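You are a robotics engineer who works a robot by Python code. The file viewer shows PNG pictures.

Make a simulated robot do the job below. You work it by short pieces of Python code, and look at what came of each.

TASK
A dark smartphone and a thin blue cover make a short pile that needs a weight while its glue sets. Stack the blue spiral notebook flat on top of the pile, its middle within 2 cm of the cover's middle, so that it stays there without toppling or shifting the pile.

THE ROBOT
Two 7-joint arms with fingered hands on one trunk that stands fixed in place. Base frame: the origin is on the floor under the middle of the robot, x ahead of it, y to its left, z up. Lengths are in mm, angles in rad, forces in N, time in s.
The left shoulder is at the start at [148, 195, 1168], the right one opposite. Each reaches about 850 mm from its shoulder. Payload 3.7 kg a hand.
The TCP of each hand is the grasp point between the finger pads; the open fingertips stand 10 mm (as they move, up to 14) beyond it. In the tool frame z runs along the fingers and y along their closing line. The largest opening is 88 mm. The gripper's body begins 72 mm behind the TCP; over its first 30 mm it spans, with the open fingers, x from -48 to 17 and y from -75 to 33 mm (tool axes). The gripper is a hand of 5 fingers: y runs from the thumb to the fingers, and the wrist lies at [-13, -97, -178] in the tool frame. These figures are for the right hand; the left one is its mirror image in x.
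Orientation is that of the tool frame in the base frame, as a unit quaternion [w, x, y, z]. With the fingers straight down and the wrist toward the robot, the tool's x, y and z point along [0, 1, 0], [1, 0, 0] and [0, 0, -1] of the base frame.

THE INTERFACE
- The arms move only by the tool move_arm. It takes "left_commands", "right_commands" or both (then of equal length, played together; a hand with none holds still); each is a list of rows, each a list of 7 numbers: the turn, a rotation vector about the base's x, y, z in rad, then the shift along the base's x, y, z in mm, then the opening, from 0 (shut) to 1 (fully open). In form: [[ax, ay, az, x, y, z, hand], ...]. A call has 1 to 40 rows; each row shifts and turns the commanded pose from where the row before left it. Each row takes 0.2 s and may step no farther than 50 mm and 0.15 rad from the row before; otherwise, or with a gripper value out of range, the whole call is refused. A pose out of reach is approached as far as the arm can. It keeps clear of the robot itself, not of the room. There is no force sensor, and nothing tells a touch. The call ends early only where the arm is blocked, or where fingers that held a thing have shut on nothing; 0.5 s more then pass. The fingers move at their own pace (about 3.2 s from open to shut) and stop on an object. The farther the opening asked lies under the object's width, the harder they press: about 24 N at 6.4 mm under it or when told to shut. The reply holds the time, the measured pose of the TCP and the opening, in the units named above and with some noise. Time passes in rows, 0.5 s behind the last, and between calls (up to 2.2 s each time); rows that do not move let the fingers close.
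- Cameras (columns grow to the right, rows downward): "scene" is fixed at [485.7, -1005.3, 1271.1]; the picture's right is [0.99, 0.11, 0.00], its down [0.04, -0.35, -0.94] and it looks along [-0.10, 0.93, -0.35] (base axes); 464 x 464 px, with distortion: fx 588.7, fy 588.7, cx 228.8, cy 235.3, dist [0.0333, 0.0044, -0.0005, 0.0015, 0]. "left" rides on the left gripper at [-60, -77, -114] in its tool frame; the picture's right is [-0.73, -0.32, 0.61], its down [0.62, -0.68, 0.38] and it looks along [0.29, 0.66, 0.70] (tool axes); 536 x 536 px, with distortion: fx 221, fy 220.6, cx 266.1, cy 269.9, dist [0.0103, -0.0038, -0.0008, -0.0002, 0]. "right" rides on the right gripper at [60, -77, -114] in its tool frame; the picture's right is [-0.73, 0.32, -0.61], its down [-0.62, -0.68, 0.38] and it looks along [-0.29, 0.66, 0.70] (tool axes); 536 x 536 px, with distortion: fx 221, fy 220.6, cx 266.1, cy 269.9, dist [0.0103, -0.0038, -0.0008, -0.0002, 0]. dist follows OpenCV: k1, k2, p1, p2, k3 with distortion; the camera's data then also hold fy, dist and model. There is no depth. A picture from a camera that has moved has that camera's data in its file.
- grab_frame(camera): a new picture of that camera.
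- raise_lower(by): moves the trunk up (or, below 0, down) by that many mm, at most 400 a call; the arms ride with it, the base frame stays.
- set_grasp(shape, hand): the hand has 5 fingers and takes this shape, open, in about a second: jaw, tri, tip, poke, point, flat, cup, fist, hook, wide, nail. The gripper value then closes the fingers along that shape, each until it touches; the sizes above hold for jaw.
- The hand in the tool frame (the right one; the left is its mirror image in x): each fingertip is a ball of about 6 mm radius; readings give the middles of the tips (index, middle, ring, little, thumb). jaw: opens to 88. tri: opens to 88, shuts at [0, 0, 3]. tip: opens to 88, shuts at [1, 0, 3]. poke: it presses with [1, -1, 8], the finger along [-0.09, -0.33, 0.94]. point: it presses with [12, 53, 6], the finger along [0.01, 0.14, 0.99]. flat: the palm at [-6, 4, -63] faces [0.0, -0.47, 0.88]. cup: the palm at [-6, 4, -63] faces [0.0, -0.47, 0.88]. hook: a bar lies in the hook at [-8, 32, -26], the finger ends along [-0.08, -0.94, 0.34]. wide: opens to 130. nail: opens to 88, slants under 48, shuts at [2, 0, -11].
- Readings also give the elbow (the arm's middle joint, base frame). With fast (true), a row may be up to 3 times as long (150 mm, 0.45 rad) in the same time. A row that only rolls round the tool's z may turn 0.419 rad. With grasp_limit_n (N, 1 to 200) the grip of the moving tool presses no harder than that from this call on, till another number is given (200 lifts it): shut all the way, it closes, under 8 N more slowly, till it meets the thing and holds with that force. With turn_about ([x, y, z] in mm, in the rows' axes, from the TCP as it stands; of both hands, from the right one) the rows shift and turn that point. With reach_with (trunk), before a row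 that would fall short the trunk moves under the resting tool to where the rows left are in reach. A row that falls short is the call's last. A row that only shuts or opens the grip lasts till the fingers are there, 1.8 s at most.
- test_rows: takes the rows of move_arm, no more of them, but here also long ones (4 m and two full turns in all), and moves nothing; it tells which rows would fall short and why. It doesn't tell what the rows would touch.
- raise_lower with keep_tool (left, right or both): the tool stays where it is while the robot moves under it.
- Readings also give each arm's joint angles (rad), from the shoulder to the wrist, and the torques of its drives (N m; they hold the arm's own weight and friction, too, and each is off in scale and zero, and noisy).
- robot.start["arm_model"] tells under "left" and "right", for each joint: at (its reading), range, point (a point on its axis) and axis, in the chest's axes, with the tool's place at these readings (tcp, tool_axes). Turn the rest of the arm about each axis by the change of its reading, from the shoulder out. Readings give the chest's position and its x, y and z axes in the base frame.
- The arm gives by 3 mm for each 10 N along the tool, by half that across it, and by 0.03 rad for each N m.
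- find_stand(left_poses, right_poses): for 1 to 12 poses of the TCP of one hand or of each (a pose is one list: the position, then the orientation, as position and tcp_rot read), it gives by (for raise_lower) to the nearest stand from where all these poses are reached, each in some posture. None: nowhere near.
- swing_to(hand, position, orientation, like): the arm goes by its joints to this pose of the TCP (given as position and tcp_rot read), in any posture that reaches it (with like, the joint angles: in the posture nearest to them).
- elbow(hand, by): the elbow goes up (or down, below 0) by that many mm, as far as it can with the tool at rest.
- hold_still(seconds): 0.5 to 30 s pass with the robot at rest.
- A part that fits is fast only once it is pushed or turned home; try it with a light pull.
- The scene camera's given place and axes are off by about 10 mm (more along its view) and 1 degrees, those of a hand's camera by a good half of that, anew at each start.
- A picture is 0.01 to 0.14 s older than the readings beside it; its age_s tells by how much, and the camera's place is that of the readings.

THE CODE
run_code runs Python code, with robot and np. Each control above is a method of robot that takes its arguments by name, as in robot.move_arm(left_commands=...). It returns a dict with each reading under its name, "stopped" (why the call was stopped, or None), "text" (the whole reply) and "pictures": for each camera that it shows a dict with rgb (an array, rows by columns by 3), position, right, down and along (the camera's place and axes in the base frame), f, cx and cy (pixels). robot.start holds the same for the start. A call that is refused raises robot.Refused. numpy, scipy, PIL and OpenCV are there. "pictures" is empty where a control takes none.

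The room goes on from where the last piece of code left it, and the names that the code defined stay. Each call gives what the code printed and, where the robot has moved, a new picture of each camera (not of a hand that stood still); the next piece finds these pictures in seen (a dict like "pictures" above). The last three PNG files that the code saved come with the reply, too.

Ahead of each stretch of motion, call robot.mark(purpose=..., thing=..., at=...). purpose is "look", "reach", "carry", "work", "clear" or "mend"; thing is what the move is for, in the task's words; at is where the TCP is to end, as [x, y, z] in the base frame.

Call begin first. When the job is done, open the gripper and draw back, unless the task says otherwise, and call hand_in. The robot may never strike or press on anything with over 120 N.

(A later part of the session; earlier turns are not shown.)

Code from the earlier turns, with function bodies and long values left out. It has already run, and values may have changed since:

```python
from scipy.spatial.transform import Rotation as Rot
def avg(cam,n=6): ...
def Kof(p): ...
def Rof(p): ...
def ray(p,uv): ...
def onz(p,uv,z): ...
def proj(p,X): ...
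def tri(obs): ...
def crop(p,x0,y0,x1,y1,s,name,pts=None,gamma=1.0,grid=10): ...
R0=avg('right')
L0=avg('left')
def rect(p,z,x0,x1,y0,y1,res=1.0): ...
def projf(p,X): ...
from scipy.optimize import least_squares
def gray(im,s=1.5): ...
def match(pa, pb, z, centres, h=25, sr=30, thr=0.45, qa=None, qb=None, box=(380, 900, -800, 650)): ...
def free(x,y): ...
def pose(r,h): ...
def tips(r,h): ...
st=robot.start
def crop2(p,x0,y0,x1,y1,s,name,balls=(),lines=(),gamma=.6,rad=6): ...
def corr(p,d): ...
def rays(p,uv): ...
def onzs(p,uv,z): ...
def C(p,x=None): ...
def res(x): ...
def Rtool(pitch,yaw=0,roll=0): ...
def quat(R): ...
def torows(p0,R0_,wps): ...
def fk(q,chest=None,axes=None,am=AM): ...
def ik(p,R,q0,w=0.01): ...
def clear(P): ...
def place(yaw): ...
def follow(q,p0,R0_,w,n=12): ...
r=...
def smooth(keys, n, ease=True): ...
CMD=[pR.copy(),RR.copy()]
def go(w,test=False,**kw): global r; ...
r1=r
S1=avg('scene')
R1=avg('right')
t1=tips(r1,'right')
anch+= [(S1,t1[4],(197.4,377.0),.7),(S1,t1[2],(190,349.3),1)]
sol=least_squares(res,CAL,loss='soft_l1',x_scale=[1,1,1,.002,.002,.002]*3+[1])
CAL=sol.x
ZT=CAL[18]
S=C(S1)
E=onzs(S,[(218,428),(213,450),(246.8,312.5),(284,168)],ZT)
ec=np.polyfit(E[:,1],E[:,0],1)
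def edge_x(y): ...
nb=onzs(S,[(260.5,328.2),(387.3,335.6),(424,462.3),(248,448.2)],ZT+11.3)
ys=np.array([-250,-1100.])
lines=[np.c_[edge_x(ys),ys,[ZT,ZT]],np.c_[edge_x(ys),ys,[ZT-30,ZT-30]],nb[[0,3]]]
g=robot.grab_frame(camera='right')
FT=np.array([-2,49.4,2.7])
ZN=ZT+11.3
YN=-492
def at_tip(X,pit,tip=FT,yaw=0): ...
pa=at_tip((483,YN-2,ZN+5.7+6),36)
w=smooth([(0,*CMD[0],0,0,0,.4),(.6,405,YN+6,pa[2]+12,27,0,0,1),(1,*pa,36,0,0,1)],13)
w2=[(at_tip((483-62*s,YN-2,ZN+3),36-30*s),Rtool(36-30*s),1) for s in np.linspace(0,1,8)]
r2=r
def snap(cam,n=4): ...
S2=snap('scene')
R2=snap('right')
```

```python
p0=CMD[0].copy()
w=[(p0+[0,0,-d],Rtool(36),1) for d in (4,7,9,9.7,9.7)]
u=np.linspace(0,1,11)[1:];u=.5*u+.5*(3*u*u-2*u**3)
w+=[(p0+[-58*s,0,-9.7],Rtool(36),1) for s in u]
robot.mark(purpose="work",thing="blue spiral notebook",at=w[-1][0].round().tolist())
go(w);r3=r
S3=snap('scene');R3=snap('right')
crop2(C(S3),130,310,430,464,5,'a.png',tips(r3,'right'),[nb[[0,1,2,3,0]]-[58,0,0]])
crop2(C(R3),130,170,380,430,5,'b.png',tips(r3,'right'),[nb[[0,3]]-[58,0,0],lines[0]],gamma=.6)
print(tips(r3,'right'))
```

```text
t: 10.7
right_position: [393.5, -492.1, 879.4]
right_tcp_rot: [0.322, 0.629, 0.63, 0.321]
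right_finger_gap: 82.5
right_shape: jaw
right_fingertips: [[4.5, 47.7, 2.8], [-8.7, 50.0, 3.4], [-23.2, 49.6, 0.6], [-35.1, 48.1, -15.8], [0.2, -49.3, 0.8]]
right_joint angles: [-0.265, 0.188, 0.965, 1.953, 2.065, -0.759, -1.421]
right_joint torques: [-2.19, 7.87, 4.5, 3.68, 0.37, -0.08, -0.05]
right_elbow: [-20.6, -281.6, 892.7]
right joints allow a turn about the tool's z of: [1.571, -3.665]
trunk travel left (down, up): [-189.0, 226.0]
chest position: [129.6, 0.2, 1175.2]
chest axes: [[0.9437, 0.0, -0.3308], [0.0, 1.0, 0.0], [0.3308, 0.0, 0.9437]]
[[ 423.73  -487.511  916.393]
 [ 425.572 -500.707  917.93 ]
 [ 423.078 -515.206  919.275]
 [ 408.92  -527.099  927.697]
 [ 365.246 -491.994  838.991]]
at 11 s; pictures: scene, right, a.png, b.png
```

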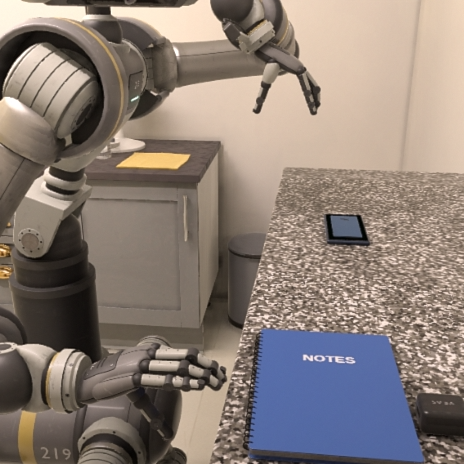

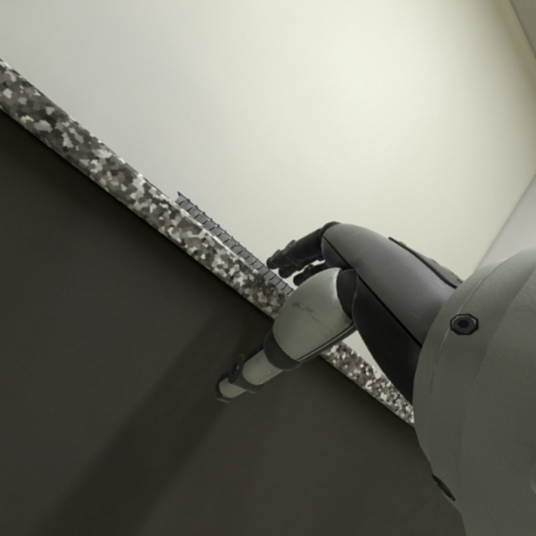

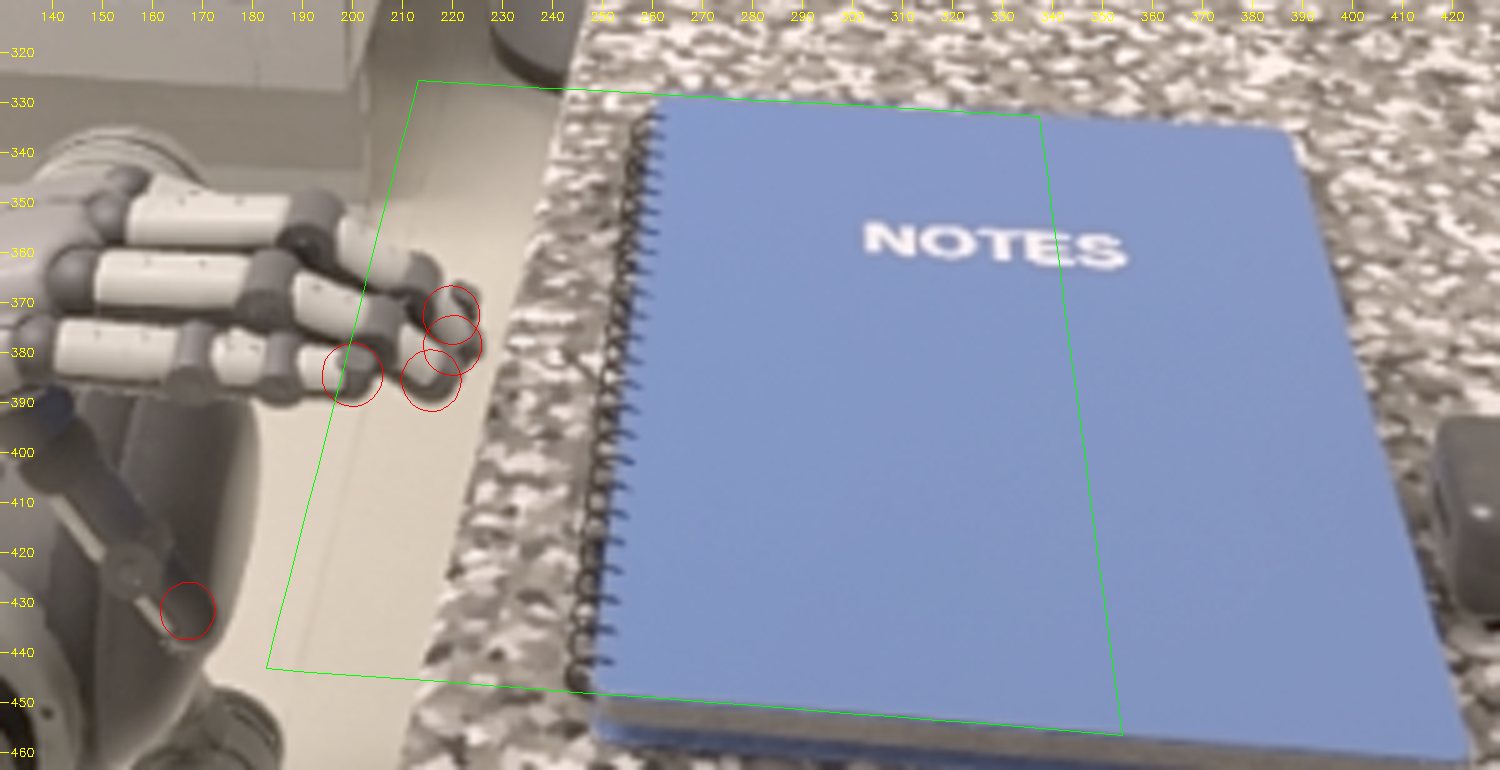

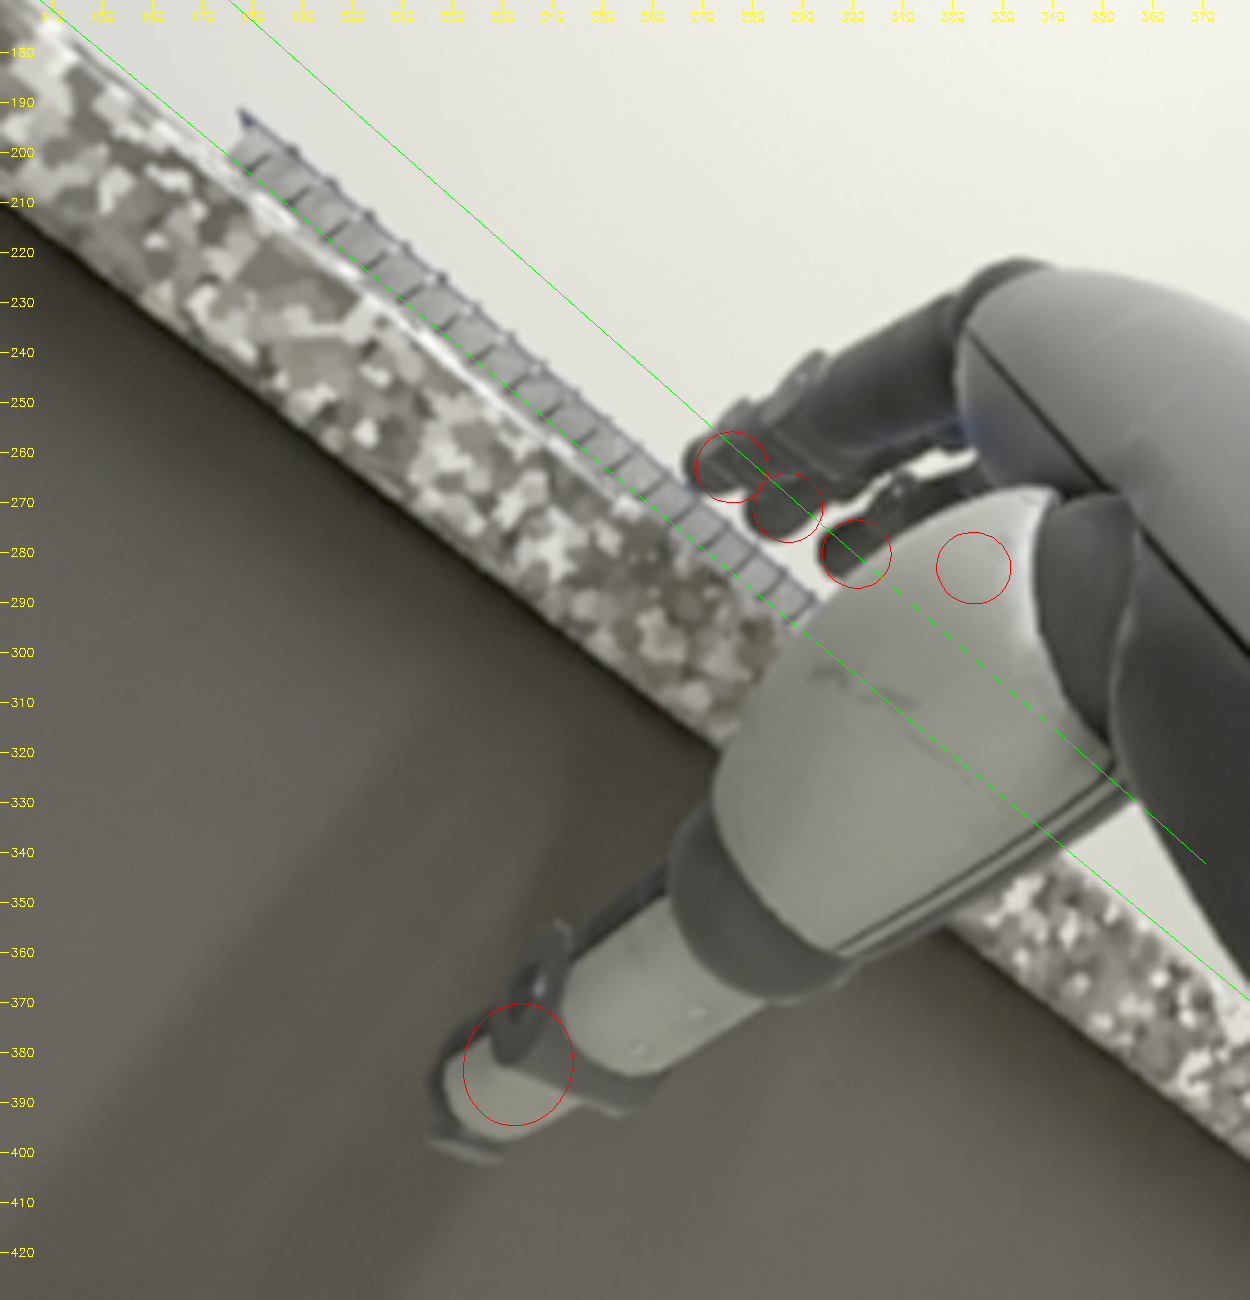

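```python
p3=CMD[0].copy()
pp=np.array([p0[0]+8,p0[1],p3[2]-5])
w=smooth([(0,*p3,36,0,0,1),(.25,p3[0]+14,p3[1],p3[2]+13,36,0,0,1),(.62,pp[0]-2,p3[1],p3[2]+11,36,0,0,1),(.78,pp[0],p3[1],p3[2]+3,36,0,0,1),(1,*pp,36,0,0,1)],13)
robot.mark(purpose="mend",thing="blue spiral notebook",at=pp.round().tolist())
go(w);r4=r
def jac(q,tip):
    p,R,_=fk(q);X=p+R@tip;J=[]
    for i in range(7):
        d=np.zeros(7);d[i]=1e-5;p2,R2_,_=fk(q+d);J.append((p2+R2_@tip-X)/1e-5/1000)
    return np.array(J)
J=jac(np.array(r4['right_joint angles']),FT);dt=np.array(r4['right_joint torques'])-r2['right_joint torques']
print(J,dt,'force on hand',-np.linalg.lstsq(J,dt,rcond=None)[0]);print(CMD[0],tips(r4,'right'))
R4=snap('right');crop2(C(R4),200,200,360,340,8,'b.png',tips(r4,'right'),[nb[[0,3]]],gamma=.6)
```

```text
t: 13.7
right_position: [459.9, -490.7, 878.8]
right_tcp_rot: [0.328, 0.626, 0.628, 0.325]
right_finger_gap: 83.4
right_shape: jaw
right_fingertips: [[4.9, 51.9, 1.2], [-10.1, 54.2, 2.9], [-22.6, 51.8, -0.7], [-35.1, 48.1, -15.8], [0.2, -49.3, 0.8]]
right_joint angles: [-0.15, 0.284, 0.834, 1.894, 1.977, -0.639, -1.375]
right_joint torques: [-2.65, 6.25, 1.7, -0.15, -1.19, -0.58, -0.15]
right_elbow: [20.4, -311.4, 882.4]
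right joints allow a turn about the tool's z of: [0.349, -4.189]
trunk travel left (down, up): [-189.0, 226.0]
chest position: [128.6, 1.0, 1174.6]
chest axes: [[0.9438, -0.0002, -0.3305], [0.0, 1.0, -0.0006], [0.3305, 0.0006, 0.9438]]
[[ 0.251  0.     0.342]
 [ 0.14  -0.062  0.264]
 [-0.183 -0.403  0.23 ]
 [ 0.072  0.262  0.408]
 [-0.011  0.021  0.144]
 [ 0.007 -0.228  0.046]
 [-0.    -0.008  0.011]] [-1.89 -2.82 -2.4  -4.08 -1.32 -0.74 -0.18] force on hand [-3.186  0.493  9.762]
[ 459.779 -492.     873.71 ] [[ 490.638 -485.571  920.608]
 [ 493.358 -500.565  921.594]
 [ 489.039 -513.066  921.755]
 [ 474.553 -525.546  927.445]
 [ 432.289 -490.722  837.949]]
at 14 s; pictures: scene, right, b.png
```

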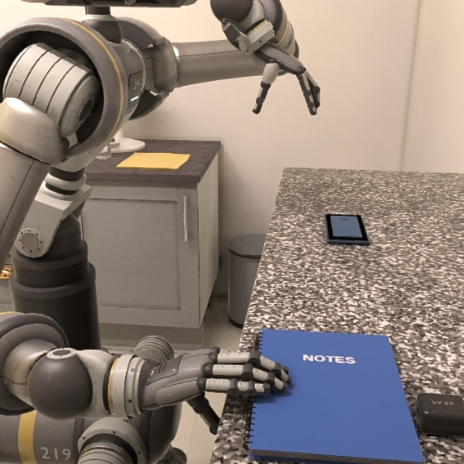

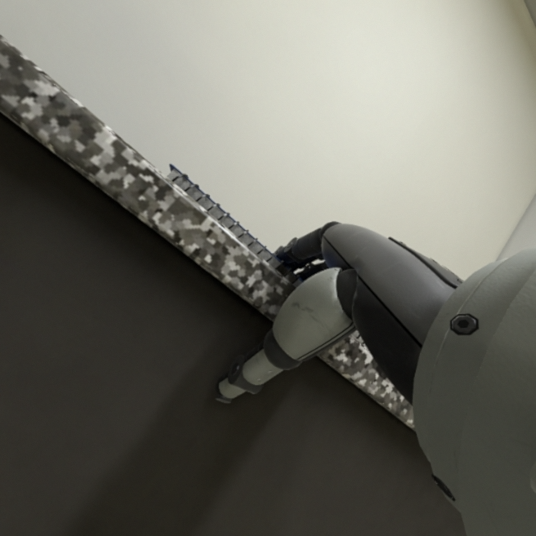

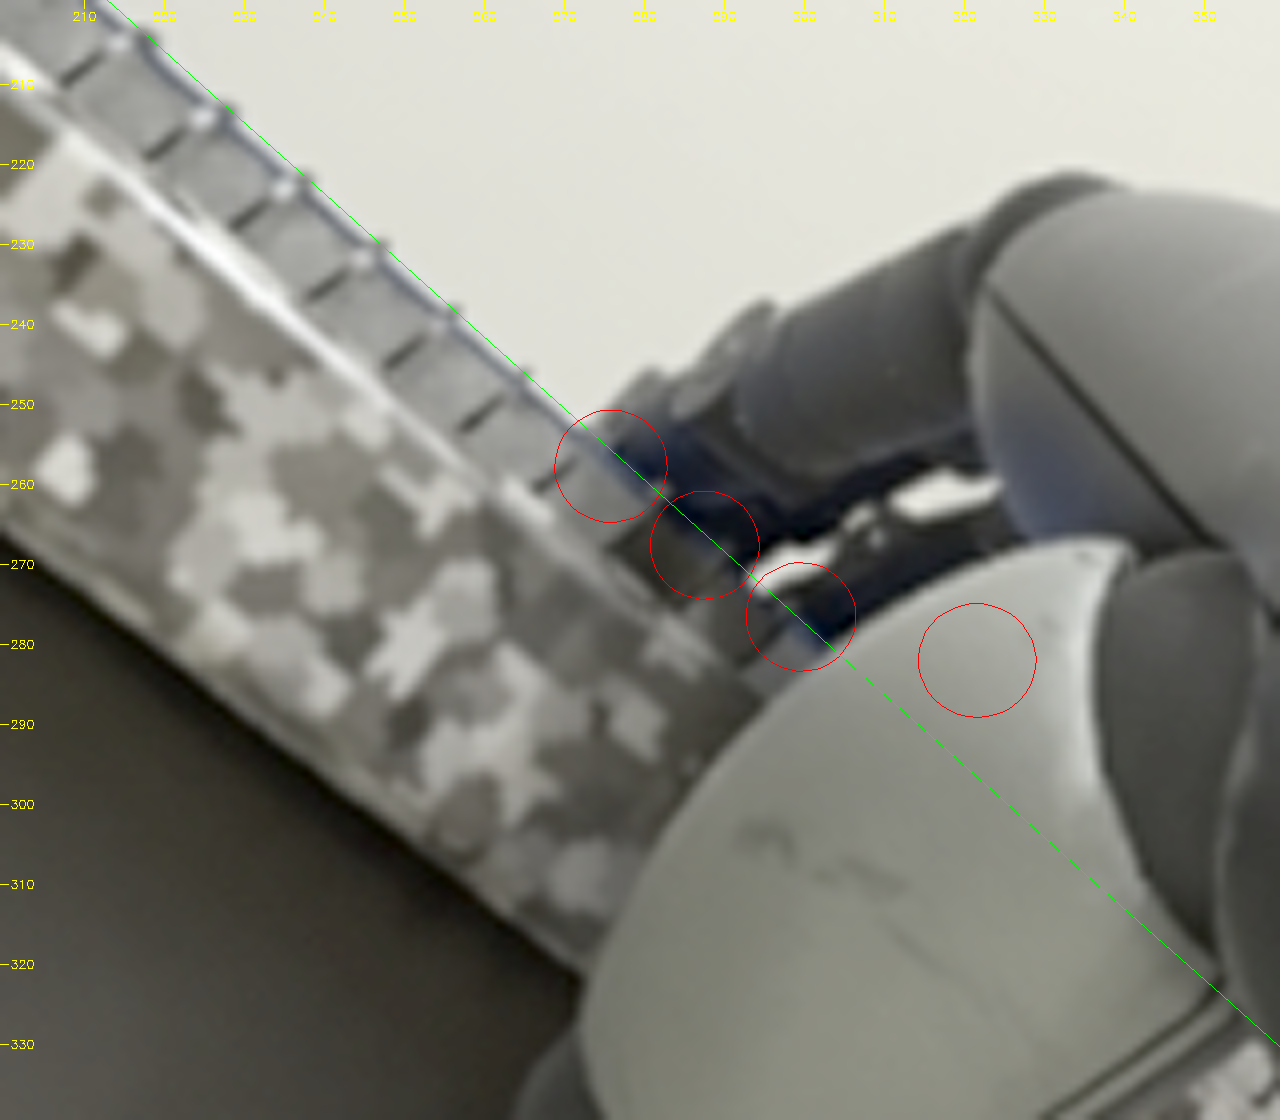

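```python
p4=CMD[0].copy()
w=[(p4+[dx,0,dz],Rtool(36),1) for dx,dz in ((-1,-2),(-4,-3),(-9,-3),(-14,-3),(-18,-3))]
robot.mark(purpose="work",thing="blue spiral notebook",at=(p4+[-60,0,-3]).round().tolist())
go(w);r5=r
def force(rr,ref,tip=FT):
    J=jac(np.array(rr['right_joint angles']),tip);dt=np.array(rr['right_joint torques'])-ref['right_joint torques'];return -np.linalg.lstsq(J,dt,rcond=None)[0]
print(force(r5,r2),tips(r5,'right'))
S5=snap('scene');crop2(C(S5),130,310,430,464,5,'a.png',tips(r5,'right'),[nb[[0,1,2,3,0]]])
```

```text
t: 15.2
right_position: [443.8, -491.3, 880.5]
right_tcp_rot: [0.329, 0.624, 0.629, 0.327]
right_finger_gap: 83.4
right_shape: jaw
right_fingertips: [[5.1, 51.1, 2.3], [-9.0, 51.8, 2.6], [-23.7, 49.6, -0.4], [-35.1, 48.1, -15.8], [0.2, -49.3, 0.8]]
right_joint angles: [-0.185, 0.271, 0.857, 1.906, 2.023, -0.658, -1.408]
right_joint torques: [-8.01, 3.2, 1.54, -3.75, -2.12, -0.81, -0.16]
right_elbow: [6.7, -306.0, 885.0]
right joints allow a turn about the tool's z of: [0.524, -4.189]
trunk travel left (down, up): [-189.0, 226.0]
chest position: [128.6, 2.2, 1175.2]
chest axes: [[0.9442, -0.0004, -0.3294], [0.0, 1.0, -0.001], [0.3294, 0.001, 0.9442]]
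[ 7.522 -0.015 17.282] [[ 474.778 -485.811  921.154]
 [ 475.493 -499.905  921.64 ]
 [ 471.847 -514.624  921.626]
 [ 458.392 -526.047  929.234]
 [ 416.369 -491.473  839.528]]
at 15 s; pictures: scene, right, a.png
```

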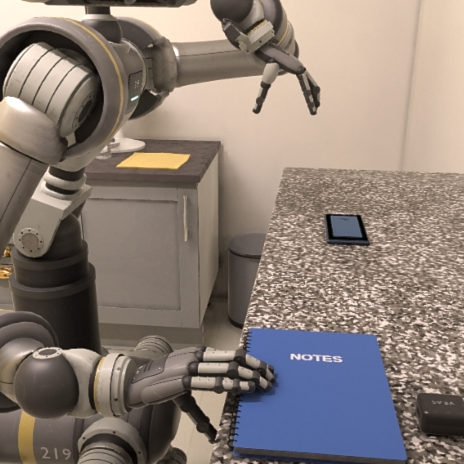

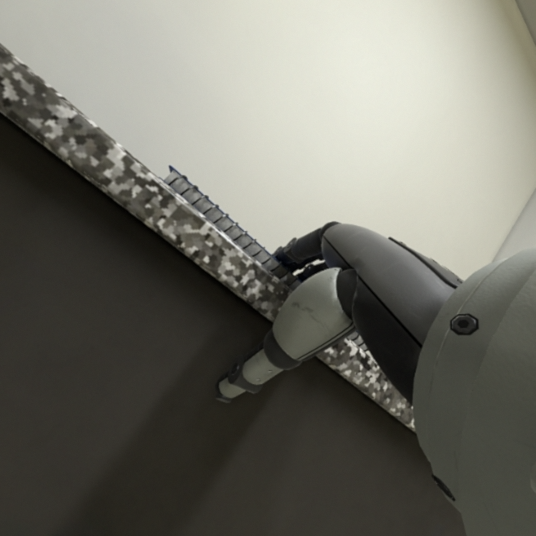

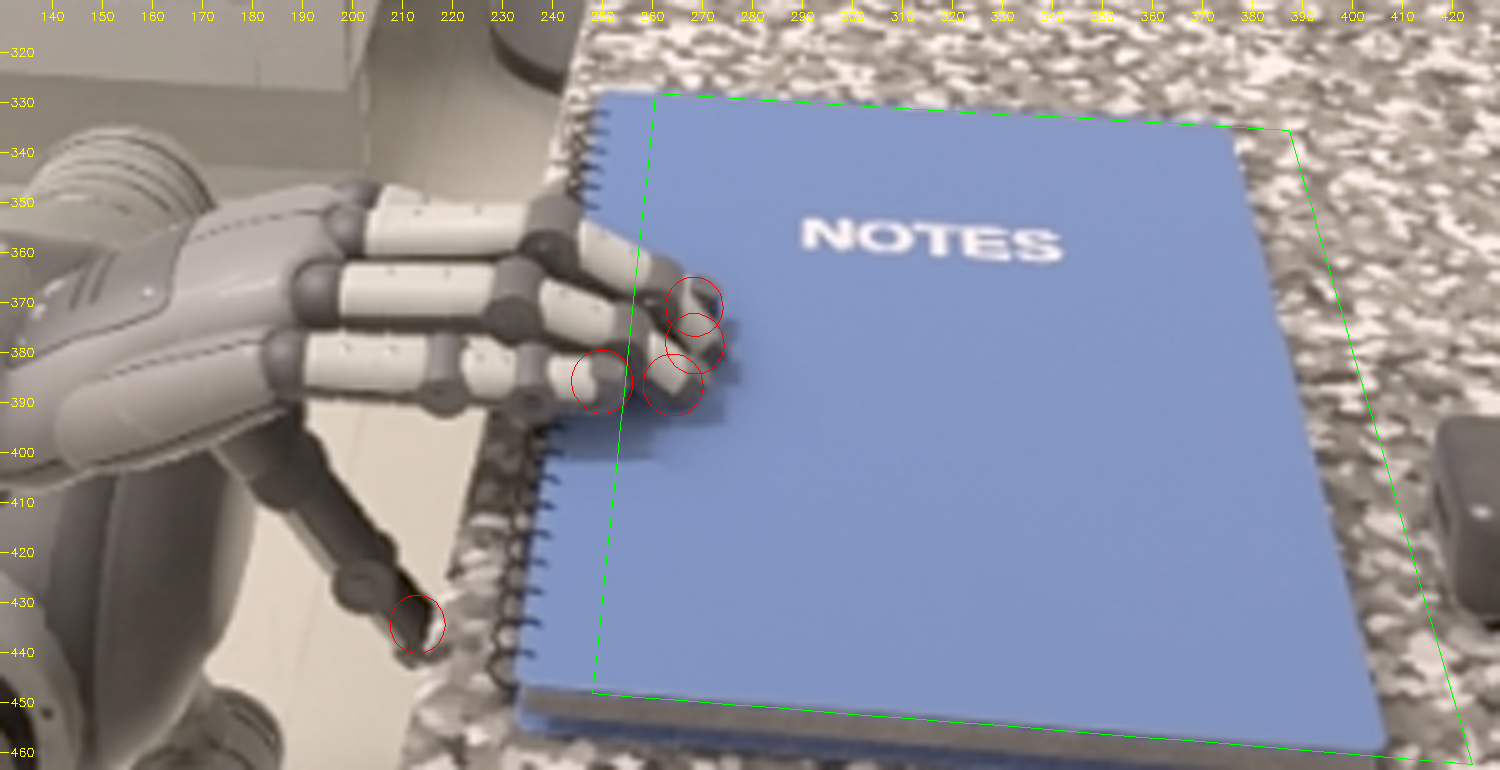

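```python
p5=CMD[0].copy()
w=[(p5+[dx,0,dz],Rtool(36),1) for dx,dz in ((-4,0),(-10,0),(-17,0),(-24,.5),(-30,1),(-35,1.5),(-38,2),(-39,2.5),(-38,7),(-37,12),(-37,16))]
go(w)
p6=CMD[0].copy();ft0=p6+Rtool(36)@FT;print(ft0)
w=[];n=12
for i in range(1,n+1):
    s=i/n;e=.4*s+.6*(3*s*s-2*s**3);g=1-.68*s;pit=36*(1-e);h=5.7+44*g
    ft=np.array([ft0[0]+(422.5-ft0[0])*e,YN-2,ft0[2]+(909.8+5.7+44*.32-ft0[2])*min(1,2*s)])
    w.append((at_tip(ft,pit,np.array([-2,h,2.7])),Rtool(pit),g))
robot.mark(purpose="reach",thing="blue spiral notebook",at=w[-1][0].round().tolist())
go(w);r6=r;print(CMD[0],tips(r6,'right'))
S6=snap('scene');R6=snap('right')
crop2(C(S6),130,310,430,464,5,'a.png',tips(r6,'right'),[nb[[0,1,2,3,0]]-[53,0,0]])
crop2(C(R6),130,200,380,430,5,'b.png',tips(r6,'right'),[nb[[0,3]]-[53,0,0],lines[0]],gamma=.6)
```

```text
t: 18.0
right_position: [407.1, -491.8, 890.6]
right_tcp_rot: [0.326, 0.627, 0.629, 0.323]
right_finger_gap: 84.1
right_shape: jaw
right_fingertips: [[5.6, 41.5, 5.1], [-9.0, 42.3, 3.9], [-23.7, 49.6, -0.4], [-35.1, 48.1, -15.8], [0.2, -49.3, 0.8]]
right_joint angles: [-0.264, 0.223, 0.942, 1.969, 2.058, -0.714, -1.389]
right_joint torques: [-4.79, 6.53, 3.64, 1.3, -0.72, -0.16, -0.15]
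right_elbow: [-20.7, -295.4, 894.1]
right joints allow a turn about the tool's z of: [0.524, -3.665]
trunk travel left (down, up): [-189.0, 226.0]
chest position: [129.1, -0.5, 1175.2]
chest axes: [[0.9437, -0.0002, -0.3307], [0.0, 1.0, -0.0005], [0.3307, 0.0004, 0.9437]]
[ 436.    -494.     925.088]
t: 20.9
right_position: [420.6, -491.5, 911.7]
right_tcp_rot: [0.5, 0.5, 0.499, 0.501]
right_finger_gap: 28.4
right_shape: jaw
right_fingertips: [[5.3, 19.6, 2.6], [-9.1, 18.6, 3.2], [-22.7, 21.7, 0.0], [-35.6, 22.2, -10.1], [0.7, -16.2, 1.0]]
right_joint angles: [0.148, 0.03, 1.082, 1.642, 2.459, -1.171, -1.878]
right_joint torques: [1.21, 8.13, 1.41, 4.77, 0.22, -0.21, -0.01]
right_elbow: [99.7, -230.6, 840.5]
right joints allow a turn about the tool's z of: [2.443, -1.745]
trunk travel left (down, up): [-189.0, 226.0]
chest position: [129.0, -1.0, 1175.3]
chest axes: [[0.9439, 0.0, -0.3304], [0.0, 1.0, 0.0], [0.3304, 0.0, 0.9439]]
[ 419.8 -492.   909.8] [[ 423.161 -486.239  931.316]
 [ 423.763 -500.637  930.288]
 [ 420.557 -514.243  933.355]
 [ 410.456 -527.144  933.809]
 [ 421.632 -490.768  895.503]]
at 21 s; pictures: scene, right, a.png, b.png
```

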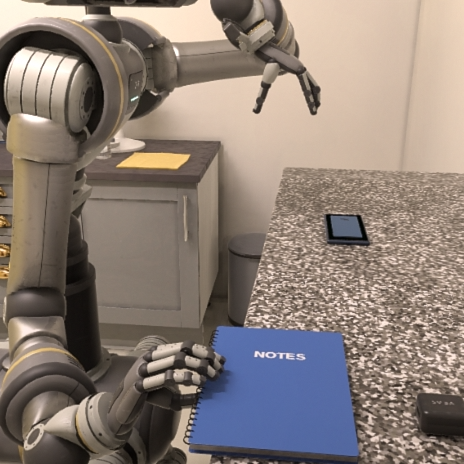

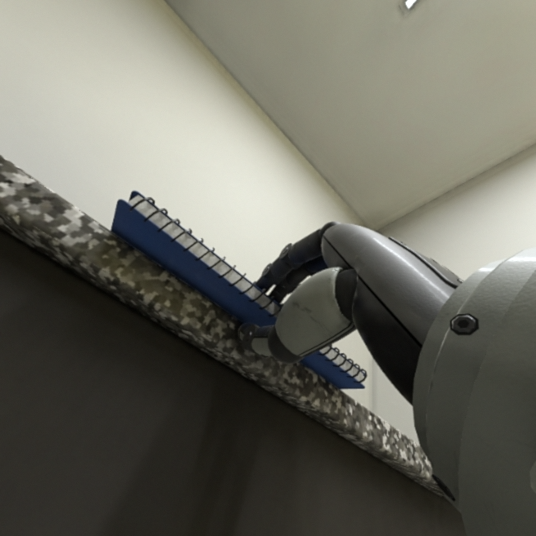

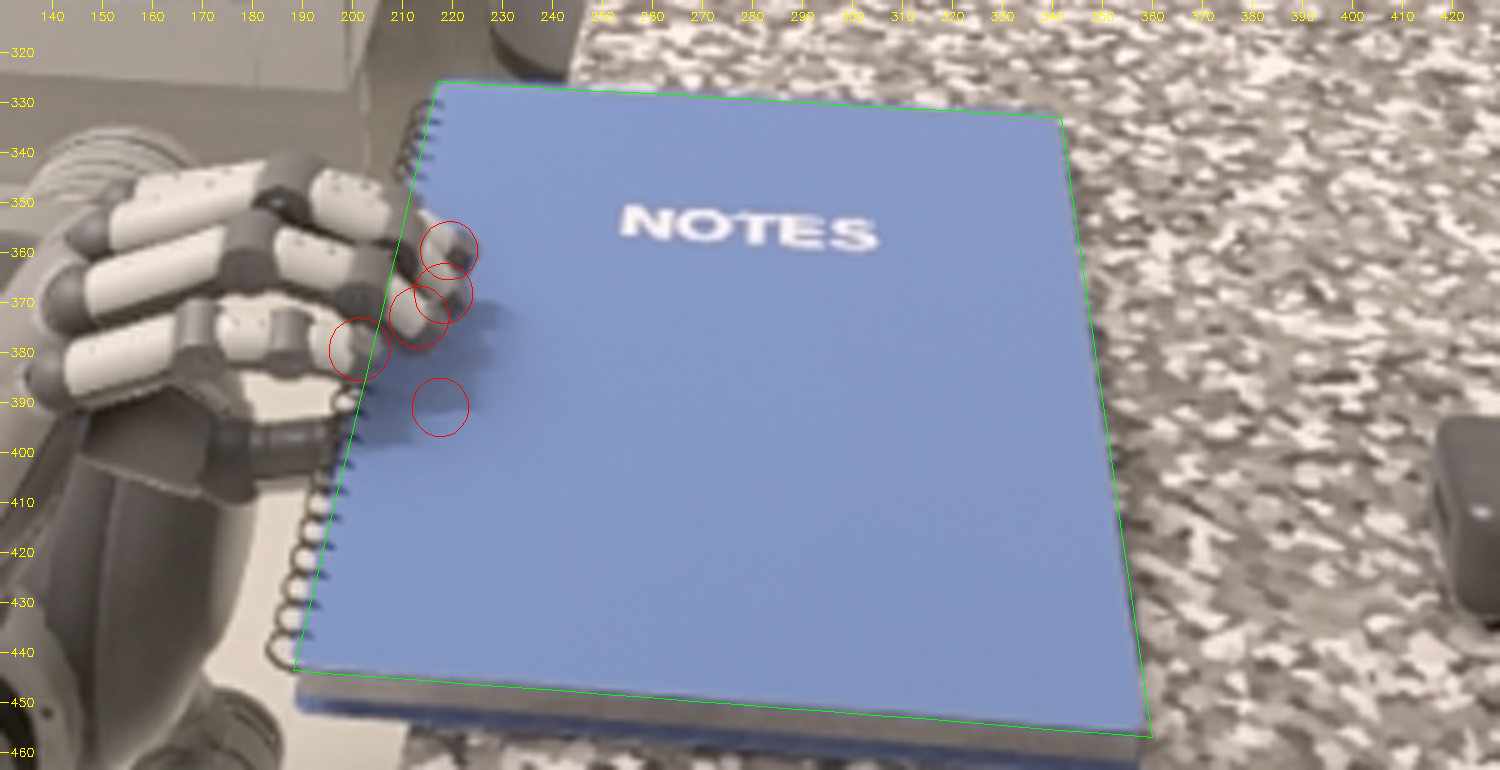

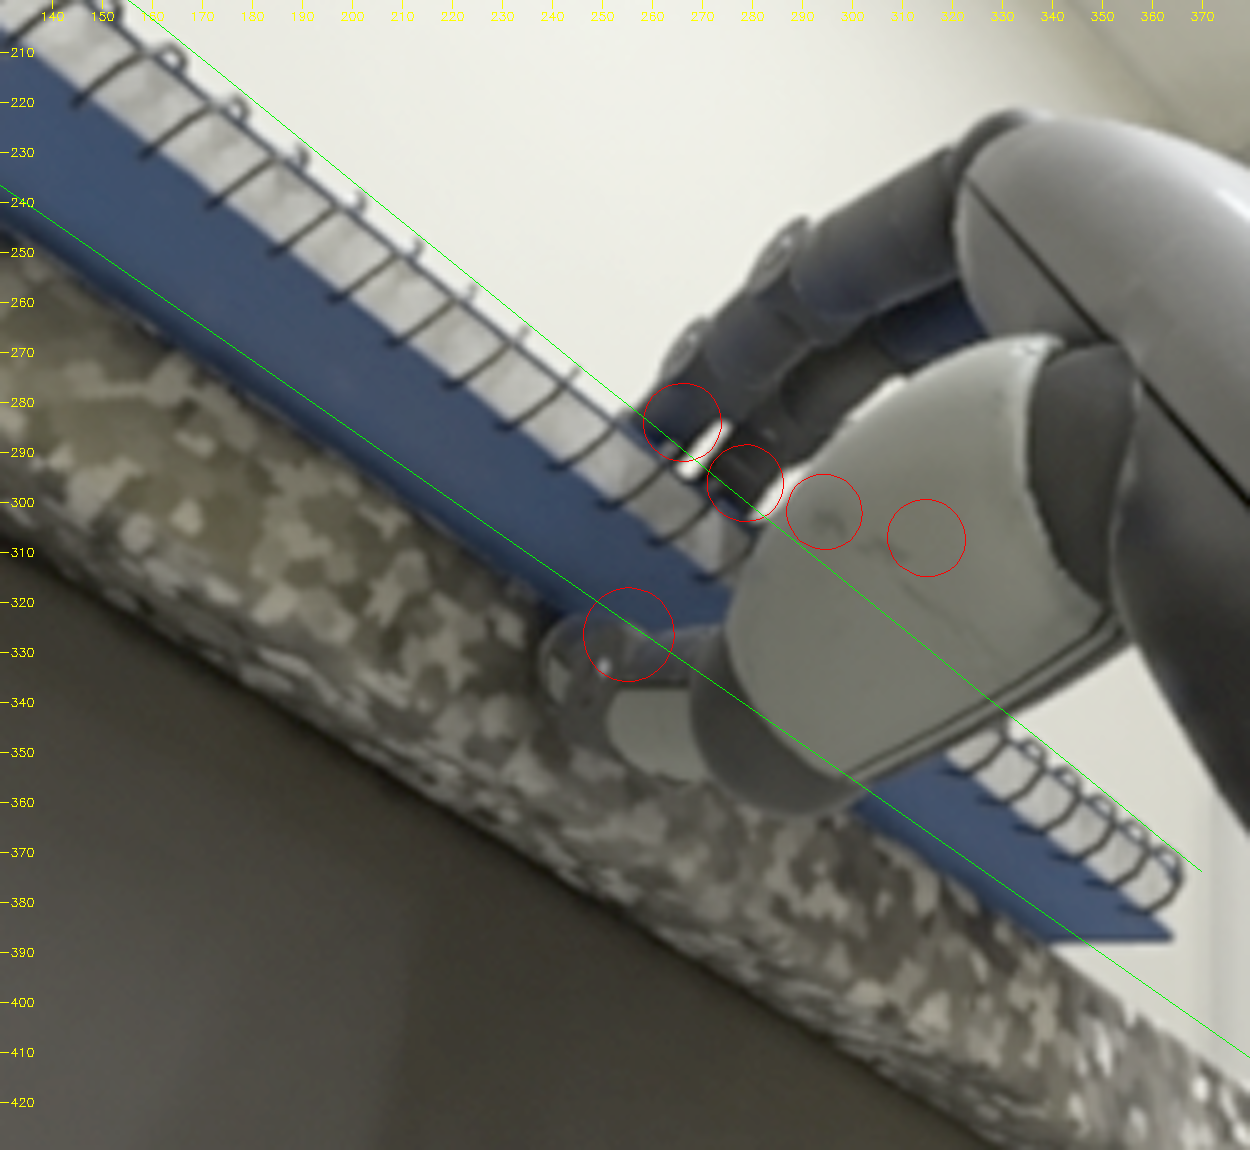

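```python
pg=CMD[0]+[1,0,-1]
robot.mark(purpose="reach",thing="blue spiral notebook",at=pg.round().tolist())
go([(pg,Rtool(0),.25),(pg,Rtool(0),0),(pg,Rtool(0),0)]);r7=r
S7=snap('scene');R7=snap('right');nb6=nb-[53,0,0]
crop2(C(S7),130,300,430,464,5,'a.png',tips(r7,'right'),[nb6[[0,1,2,3,0]]]);print(tips(r7,'right'))
```

```text
t: 22.7
right_position: [421.8, -491.3, 910.1]
right_tcp_rot: [0.502, 0.497, 0.502, 0.499]
right_finger_gap: 6.9
right_shape: jaw
right_fingertips: [[0.8, 9.9, 3.4], [-8.4, 11.2, 3.2], [-23.0, 10.8, -0.3], [-37.0, 10.9, -9.8], [0.5, -9.2, 1.0]]
right_joint angles: [0.152, 0.031, 1.08, 1.642, 2.456, -1.175, -1.885]
right_joint torques: [0.53, 7.46, 1.8, 2.9, -0.13, 0.35, -0.01]
right_elbow: [100.5, -232.0, 839.3]
right joints allow a turn about the tool's z of: [2.443, -1.745]
trunk travel left (down, up): [-189.0, 226.0]
chest position: [128.8, -0.6, 1175.4]
chest axes: [[0.9439, -0.0001, -0.3302], [0.0, 1.0, -0.0004], [0.3302, 0.0004, 0.9439]]
[[ 425.179 -490.414  920.   ]
 [ 424.994 -499.604  921.373]
 [ 421.524 -514.213  921.083]
 [ 412.052 -528.231  921.276]
 [ 422.817 -490.872  900.898]]
at 23 s; pictures: scene, right, a.png
```

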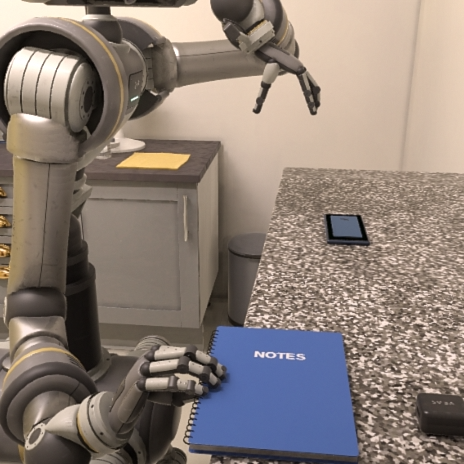

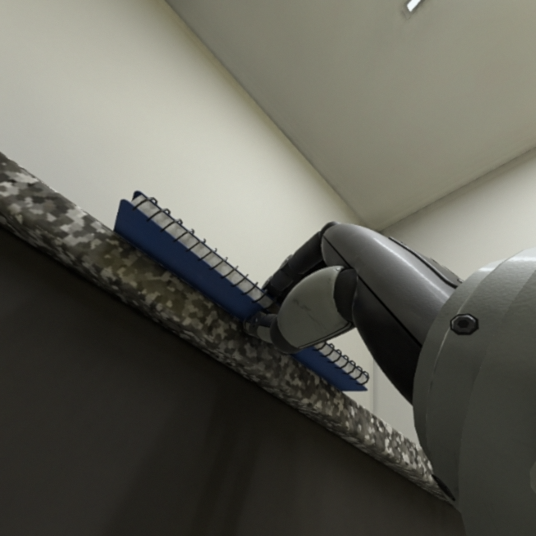

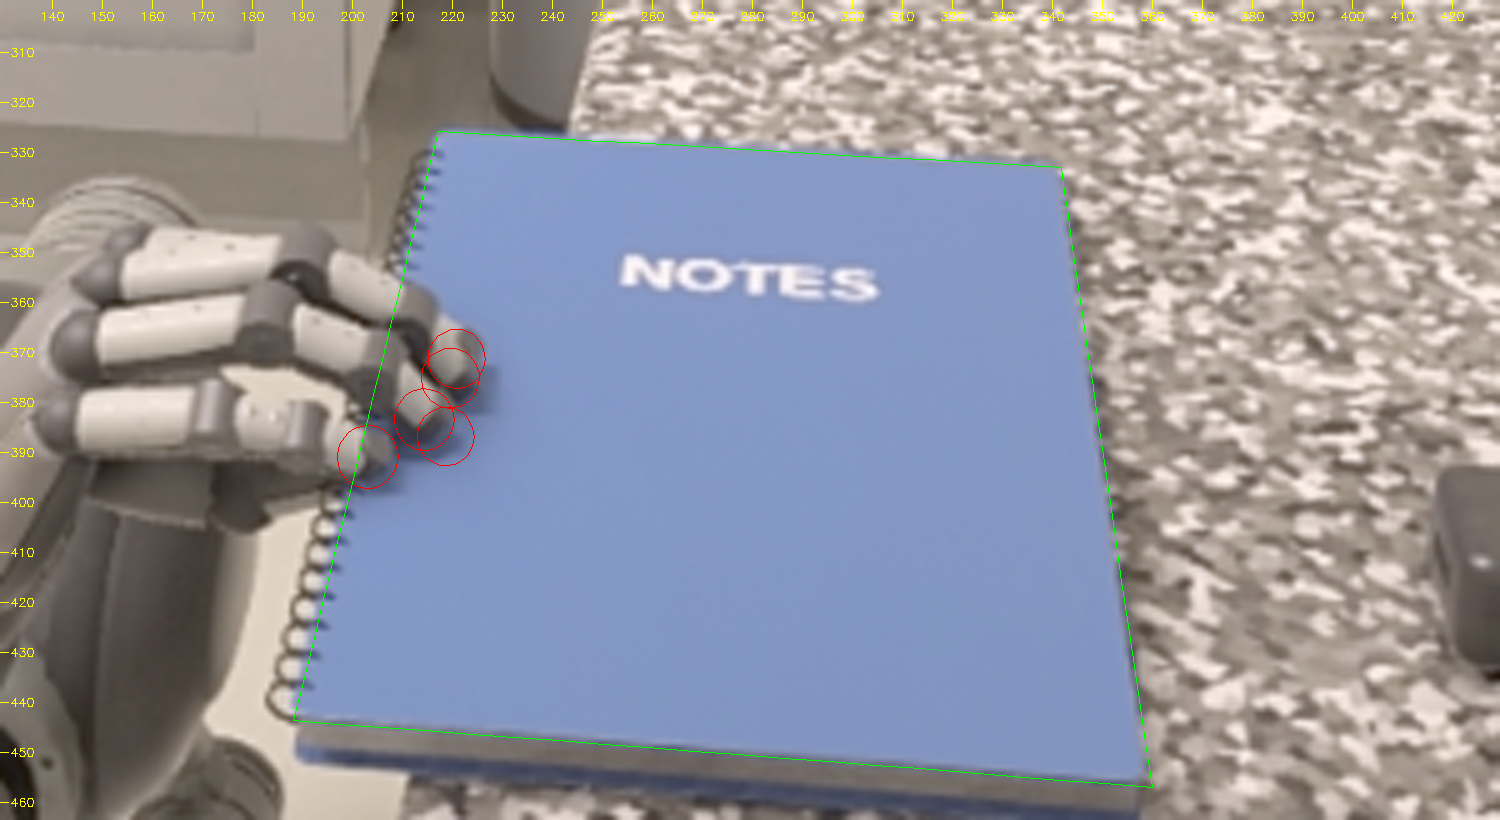

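```python
robot.mark(purpose="carry",thing="blue spiral notebook",at=[530,3,935])
p7=CMD[0].copy()
w=[(p7+[dx,0,dz],Rtool(0),0) for dx,dz in ((0,2),(0,6),(0,12),(0,19),(1,27),(3,35),(6,42),(9,47),(11,50))]
go(w);r8=r
S8=snap('scene');R8=snap('right')
pp7,RR7=pose(r7,'right');NBt=(nb6-pp7)@RR7
def nbw(rr,N=None):
    p,R=pose(rr,'right');return p+(NBt if N is None else N)@R.T
crop2(C(S8),130,250,430,464,5,'a.png',tips(r8,'right'),[nbw(r8)[[0,1,2,3,0]]]);print(tips(r8,'right'))
```

```text
t: 25.0
right_position: [431.6, -491.9, 958.8]
right_tcp_rot: [0.499, 0.501, 0.5, 0.5]
right_finger_gap: 5.8
right_shape: jaw
right_fingertips: [[5.3, 11.6, 4.3], [-10.5, 11.0, 3.2], [-23.0, 9.0, -0.6], [-37.2, 7.2, -9.8], [2.3, -7.0, 1.9]]
right_joint angles: [0.136, 0.056, 1.059, 1.789, 2.433, -1.028, -1.784]
right_joint torques: [3.05, 9.65, 2.02, 5.85, 0.93, -0.35, 0.04]
right_elbow: [95.5, -238.6, 839.7]
right joints allow a turn about the tool's z of: [1.92, -2.094]
trunk travel left (down, up): [-189.0, 226.0]
chest position: [129.0, -0.4, 1174.9]
chest axes: [[0.9439, 0.0001, -0.3303], [0.0, 1.0, 0.0002], [0.3303, -0.0002, 0.9439]]
[[ 435.923 -486.623  970.402]
 [ 434.822 -502.422  969.773]
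 [ 431.018 -514.918  967.755]
 [ 421.814 -529.114  965.945]
 [ 433.486 -489.586  951.801]]
at 25 s; pictures: scene, right, a.png
```

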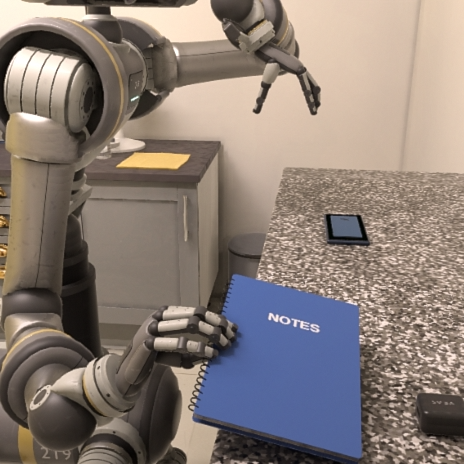

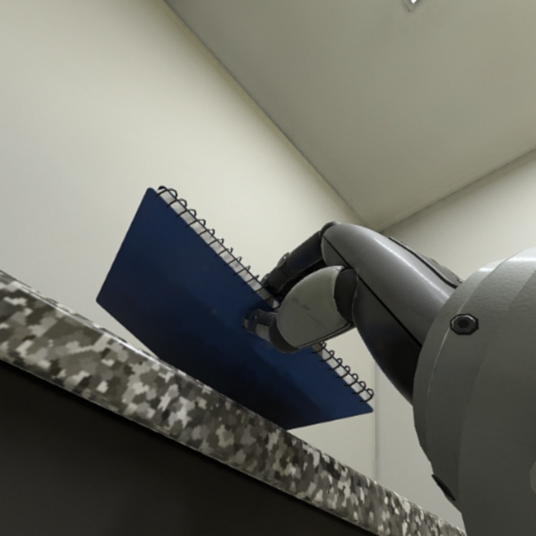

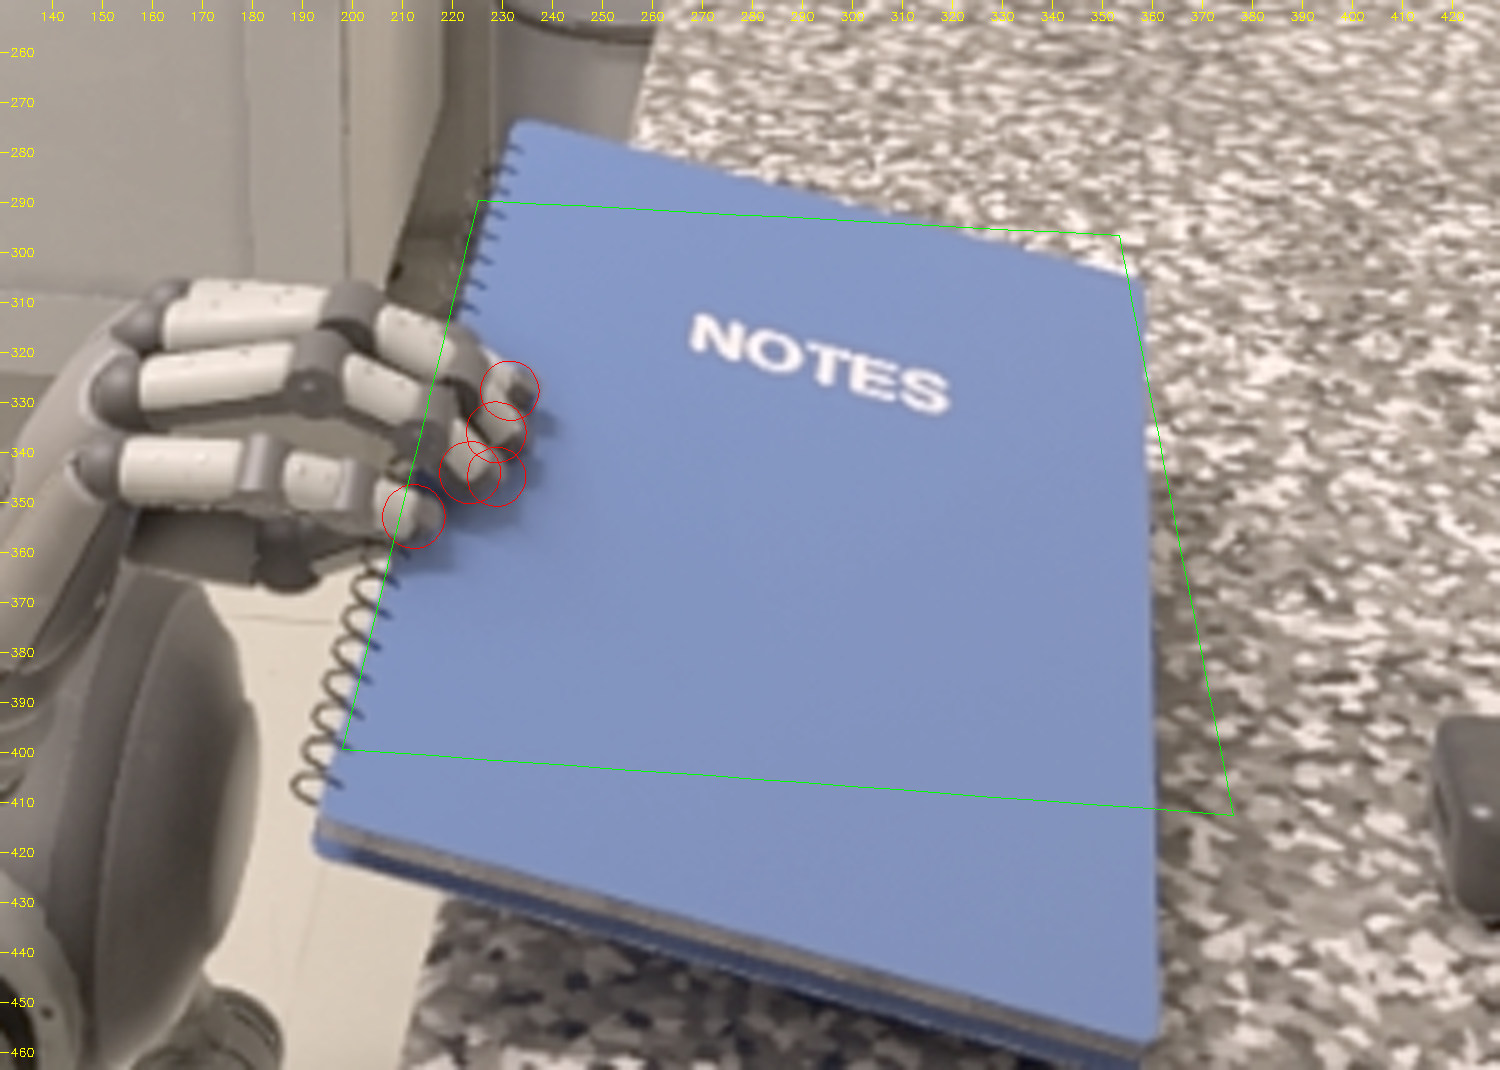

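```python
NW,NL,NT=149.3,210.5,10.5
# corners: 0 near(x-)/left(y+), 1 far/left, 2 far/right, 3 near/right ; top 0-3, bottom 4-7
NC=np.array([[sx*NW/2,sy*NL/2,sz*NT/2] for sz in (1,-1) for sx,sy in ((-1,1),(1,1),(1,-1),(-1,-1))])
def nbpts(x): return x[:3]+Rot.from_euler('ZYX',x[3:],degrees=True).apply(NC)
def fitnb(obs,x0):
    f=lambda x:np.concatenate([projf(P,nbpts(x)[i])[0]-uv for P,i,uv in obs])
    s=least_squares(f,np.array(x0,float));return s.x,s.fun
oS=[(C(S8),0,(232.3,272.2)),(C(S8),1,(358.4,305.3)),(C(S8),2,(361.6,458.5)),(C(S8),3,(193.2,412))]
x8,e=fitnb(oS,[495,-492,945,0,10,10]);print(x8,e,nbpts(x8))
crop2(C(R8),80,170,400,450,4,'a.png',[],[nbpts(x8)[[4,5,6,7,4]]],gamma=.5)
print(np.abs(seen['right']['rgb'].astype(float)-R8['rgb']).mean())
```

```text
[ 492.421 -493.793  946.993   -1.155   12.673   11.529] [ 0.481  0.121 -0.451 -0.188  0.2    0.103 -0.221 -0.055] [[ 427.405 -390.385  988.912]
 [ 573.038 -393.321  956.158]
 [ 559.652 -599.346  915.111]
 [ 414.019 -596.409  947.866]
 [ 425.19  -388.241  978.875]
 [ 570.823 -391.177  946.12 ]
 [ 557.437 -597.202  905.073]
 [ 411.804 -594.266  937.828]]
0.9045769287888914
at 25 s; pictures: a.png
```

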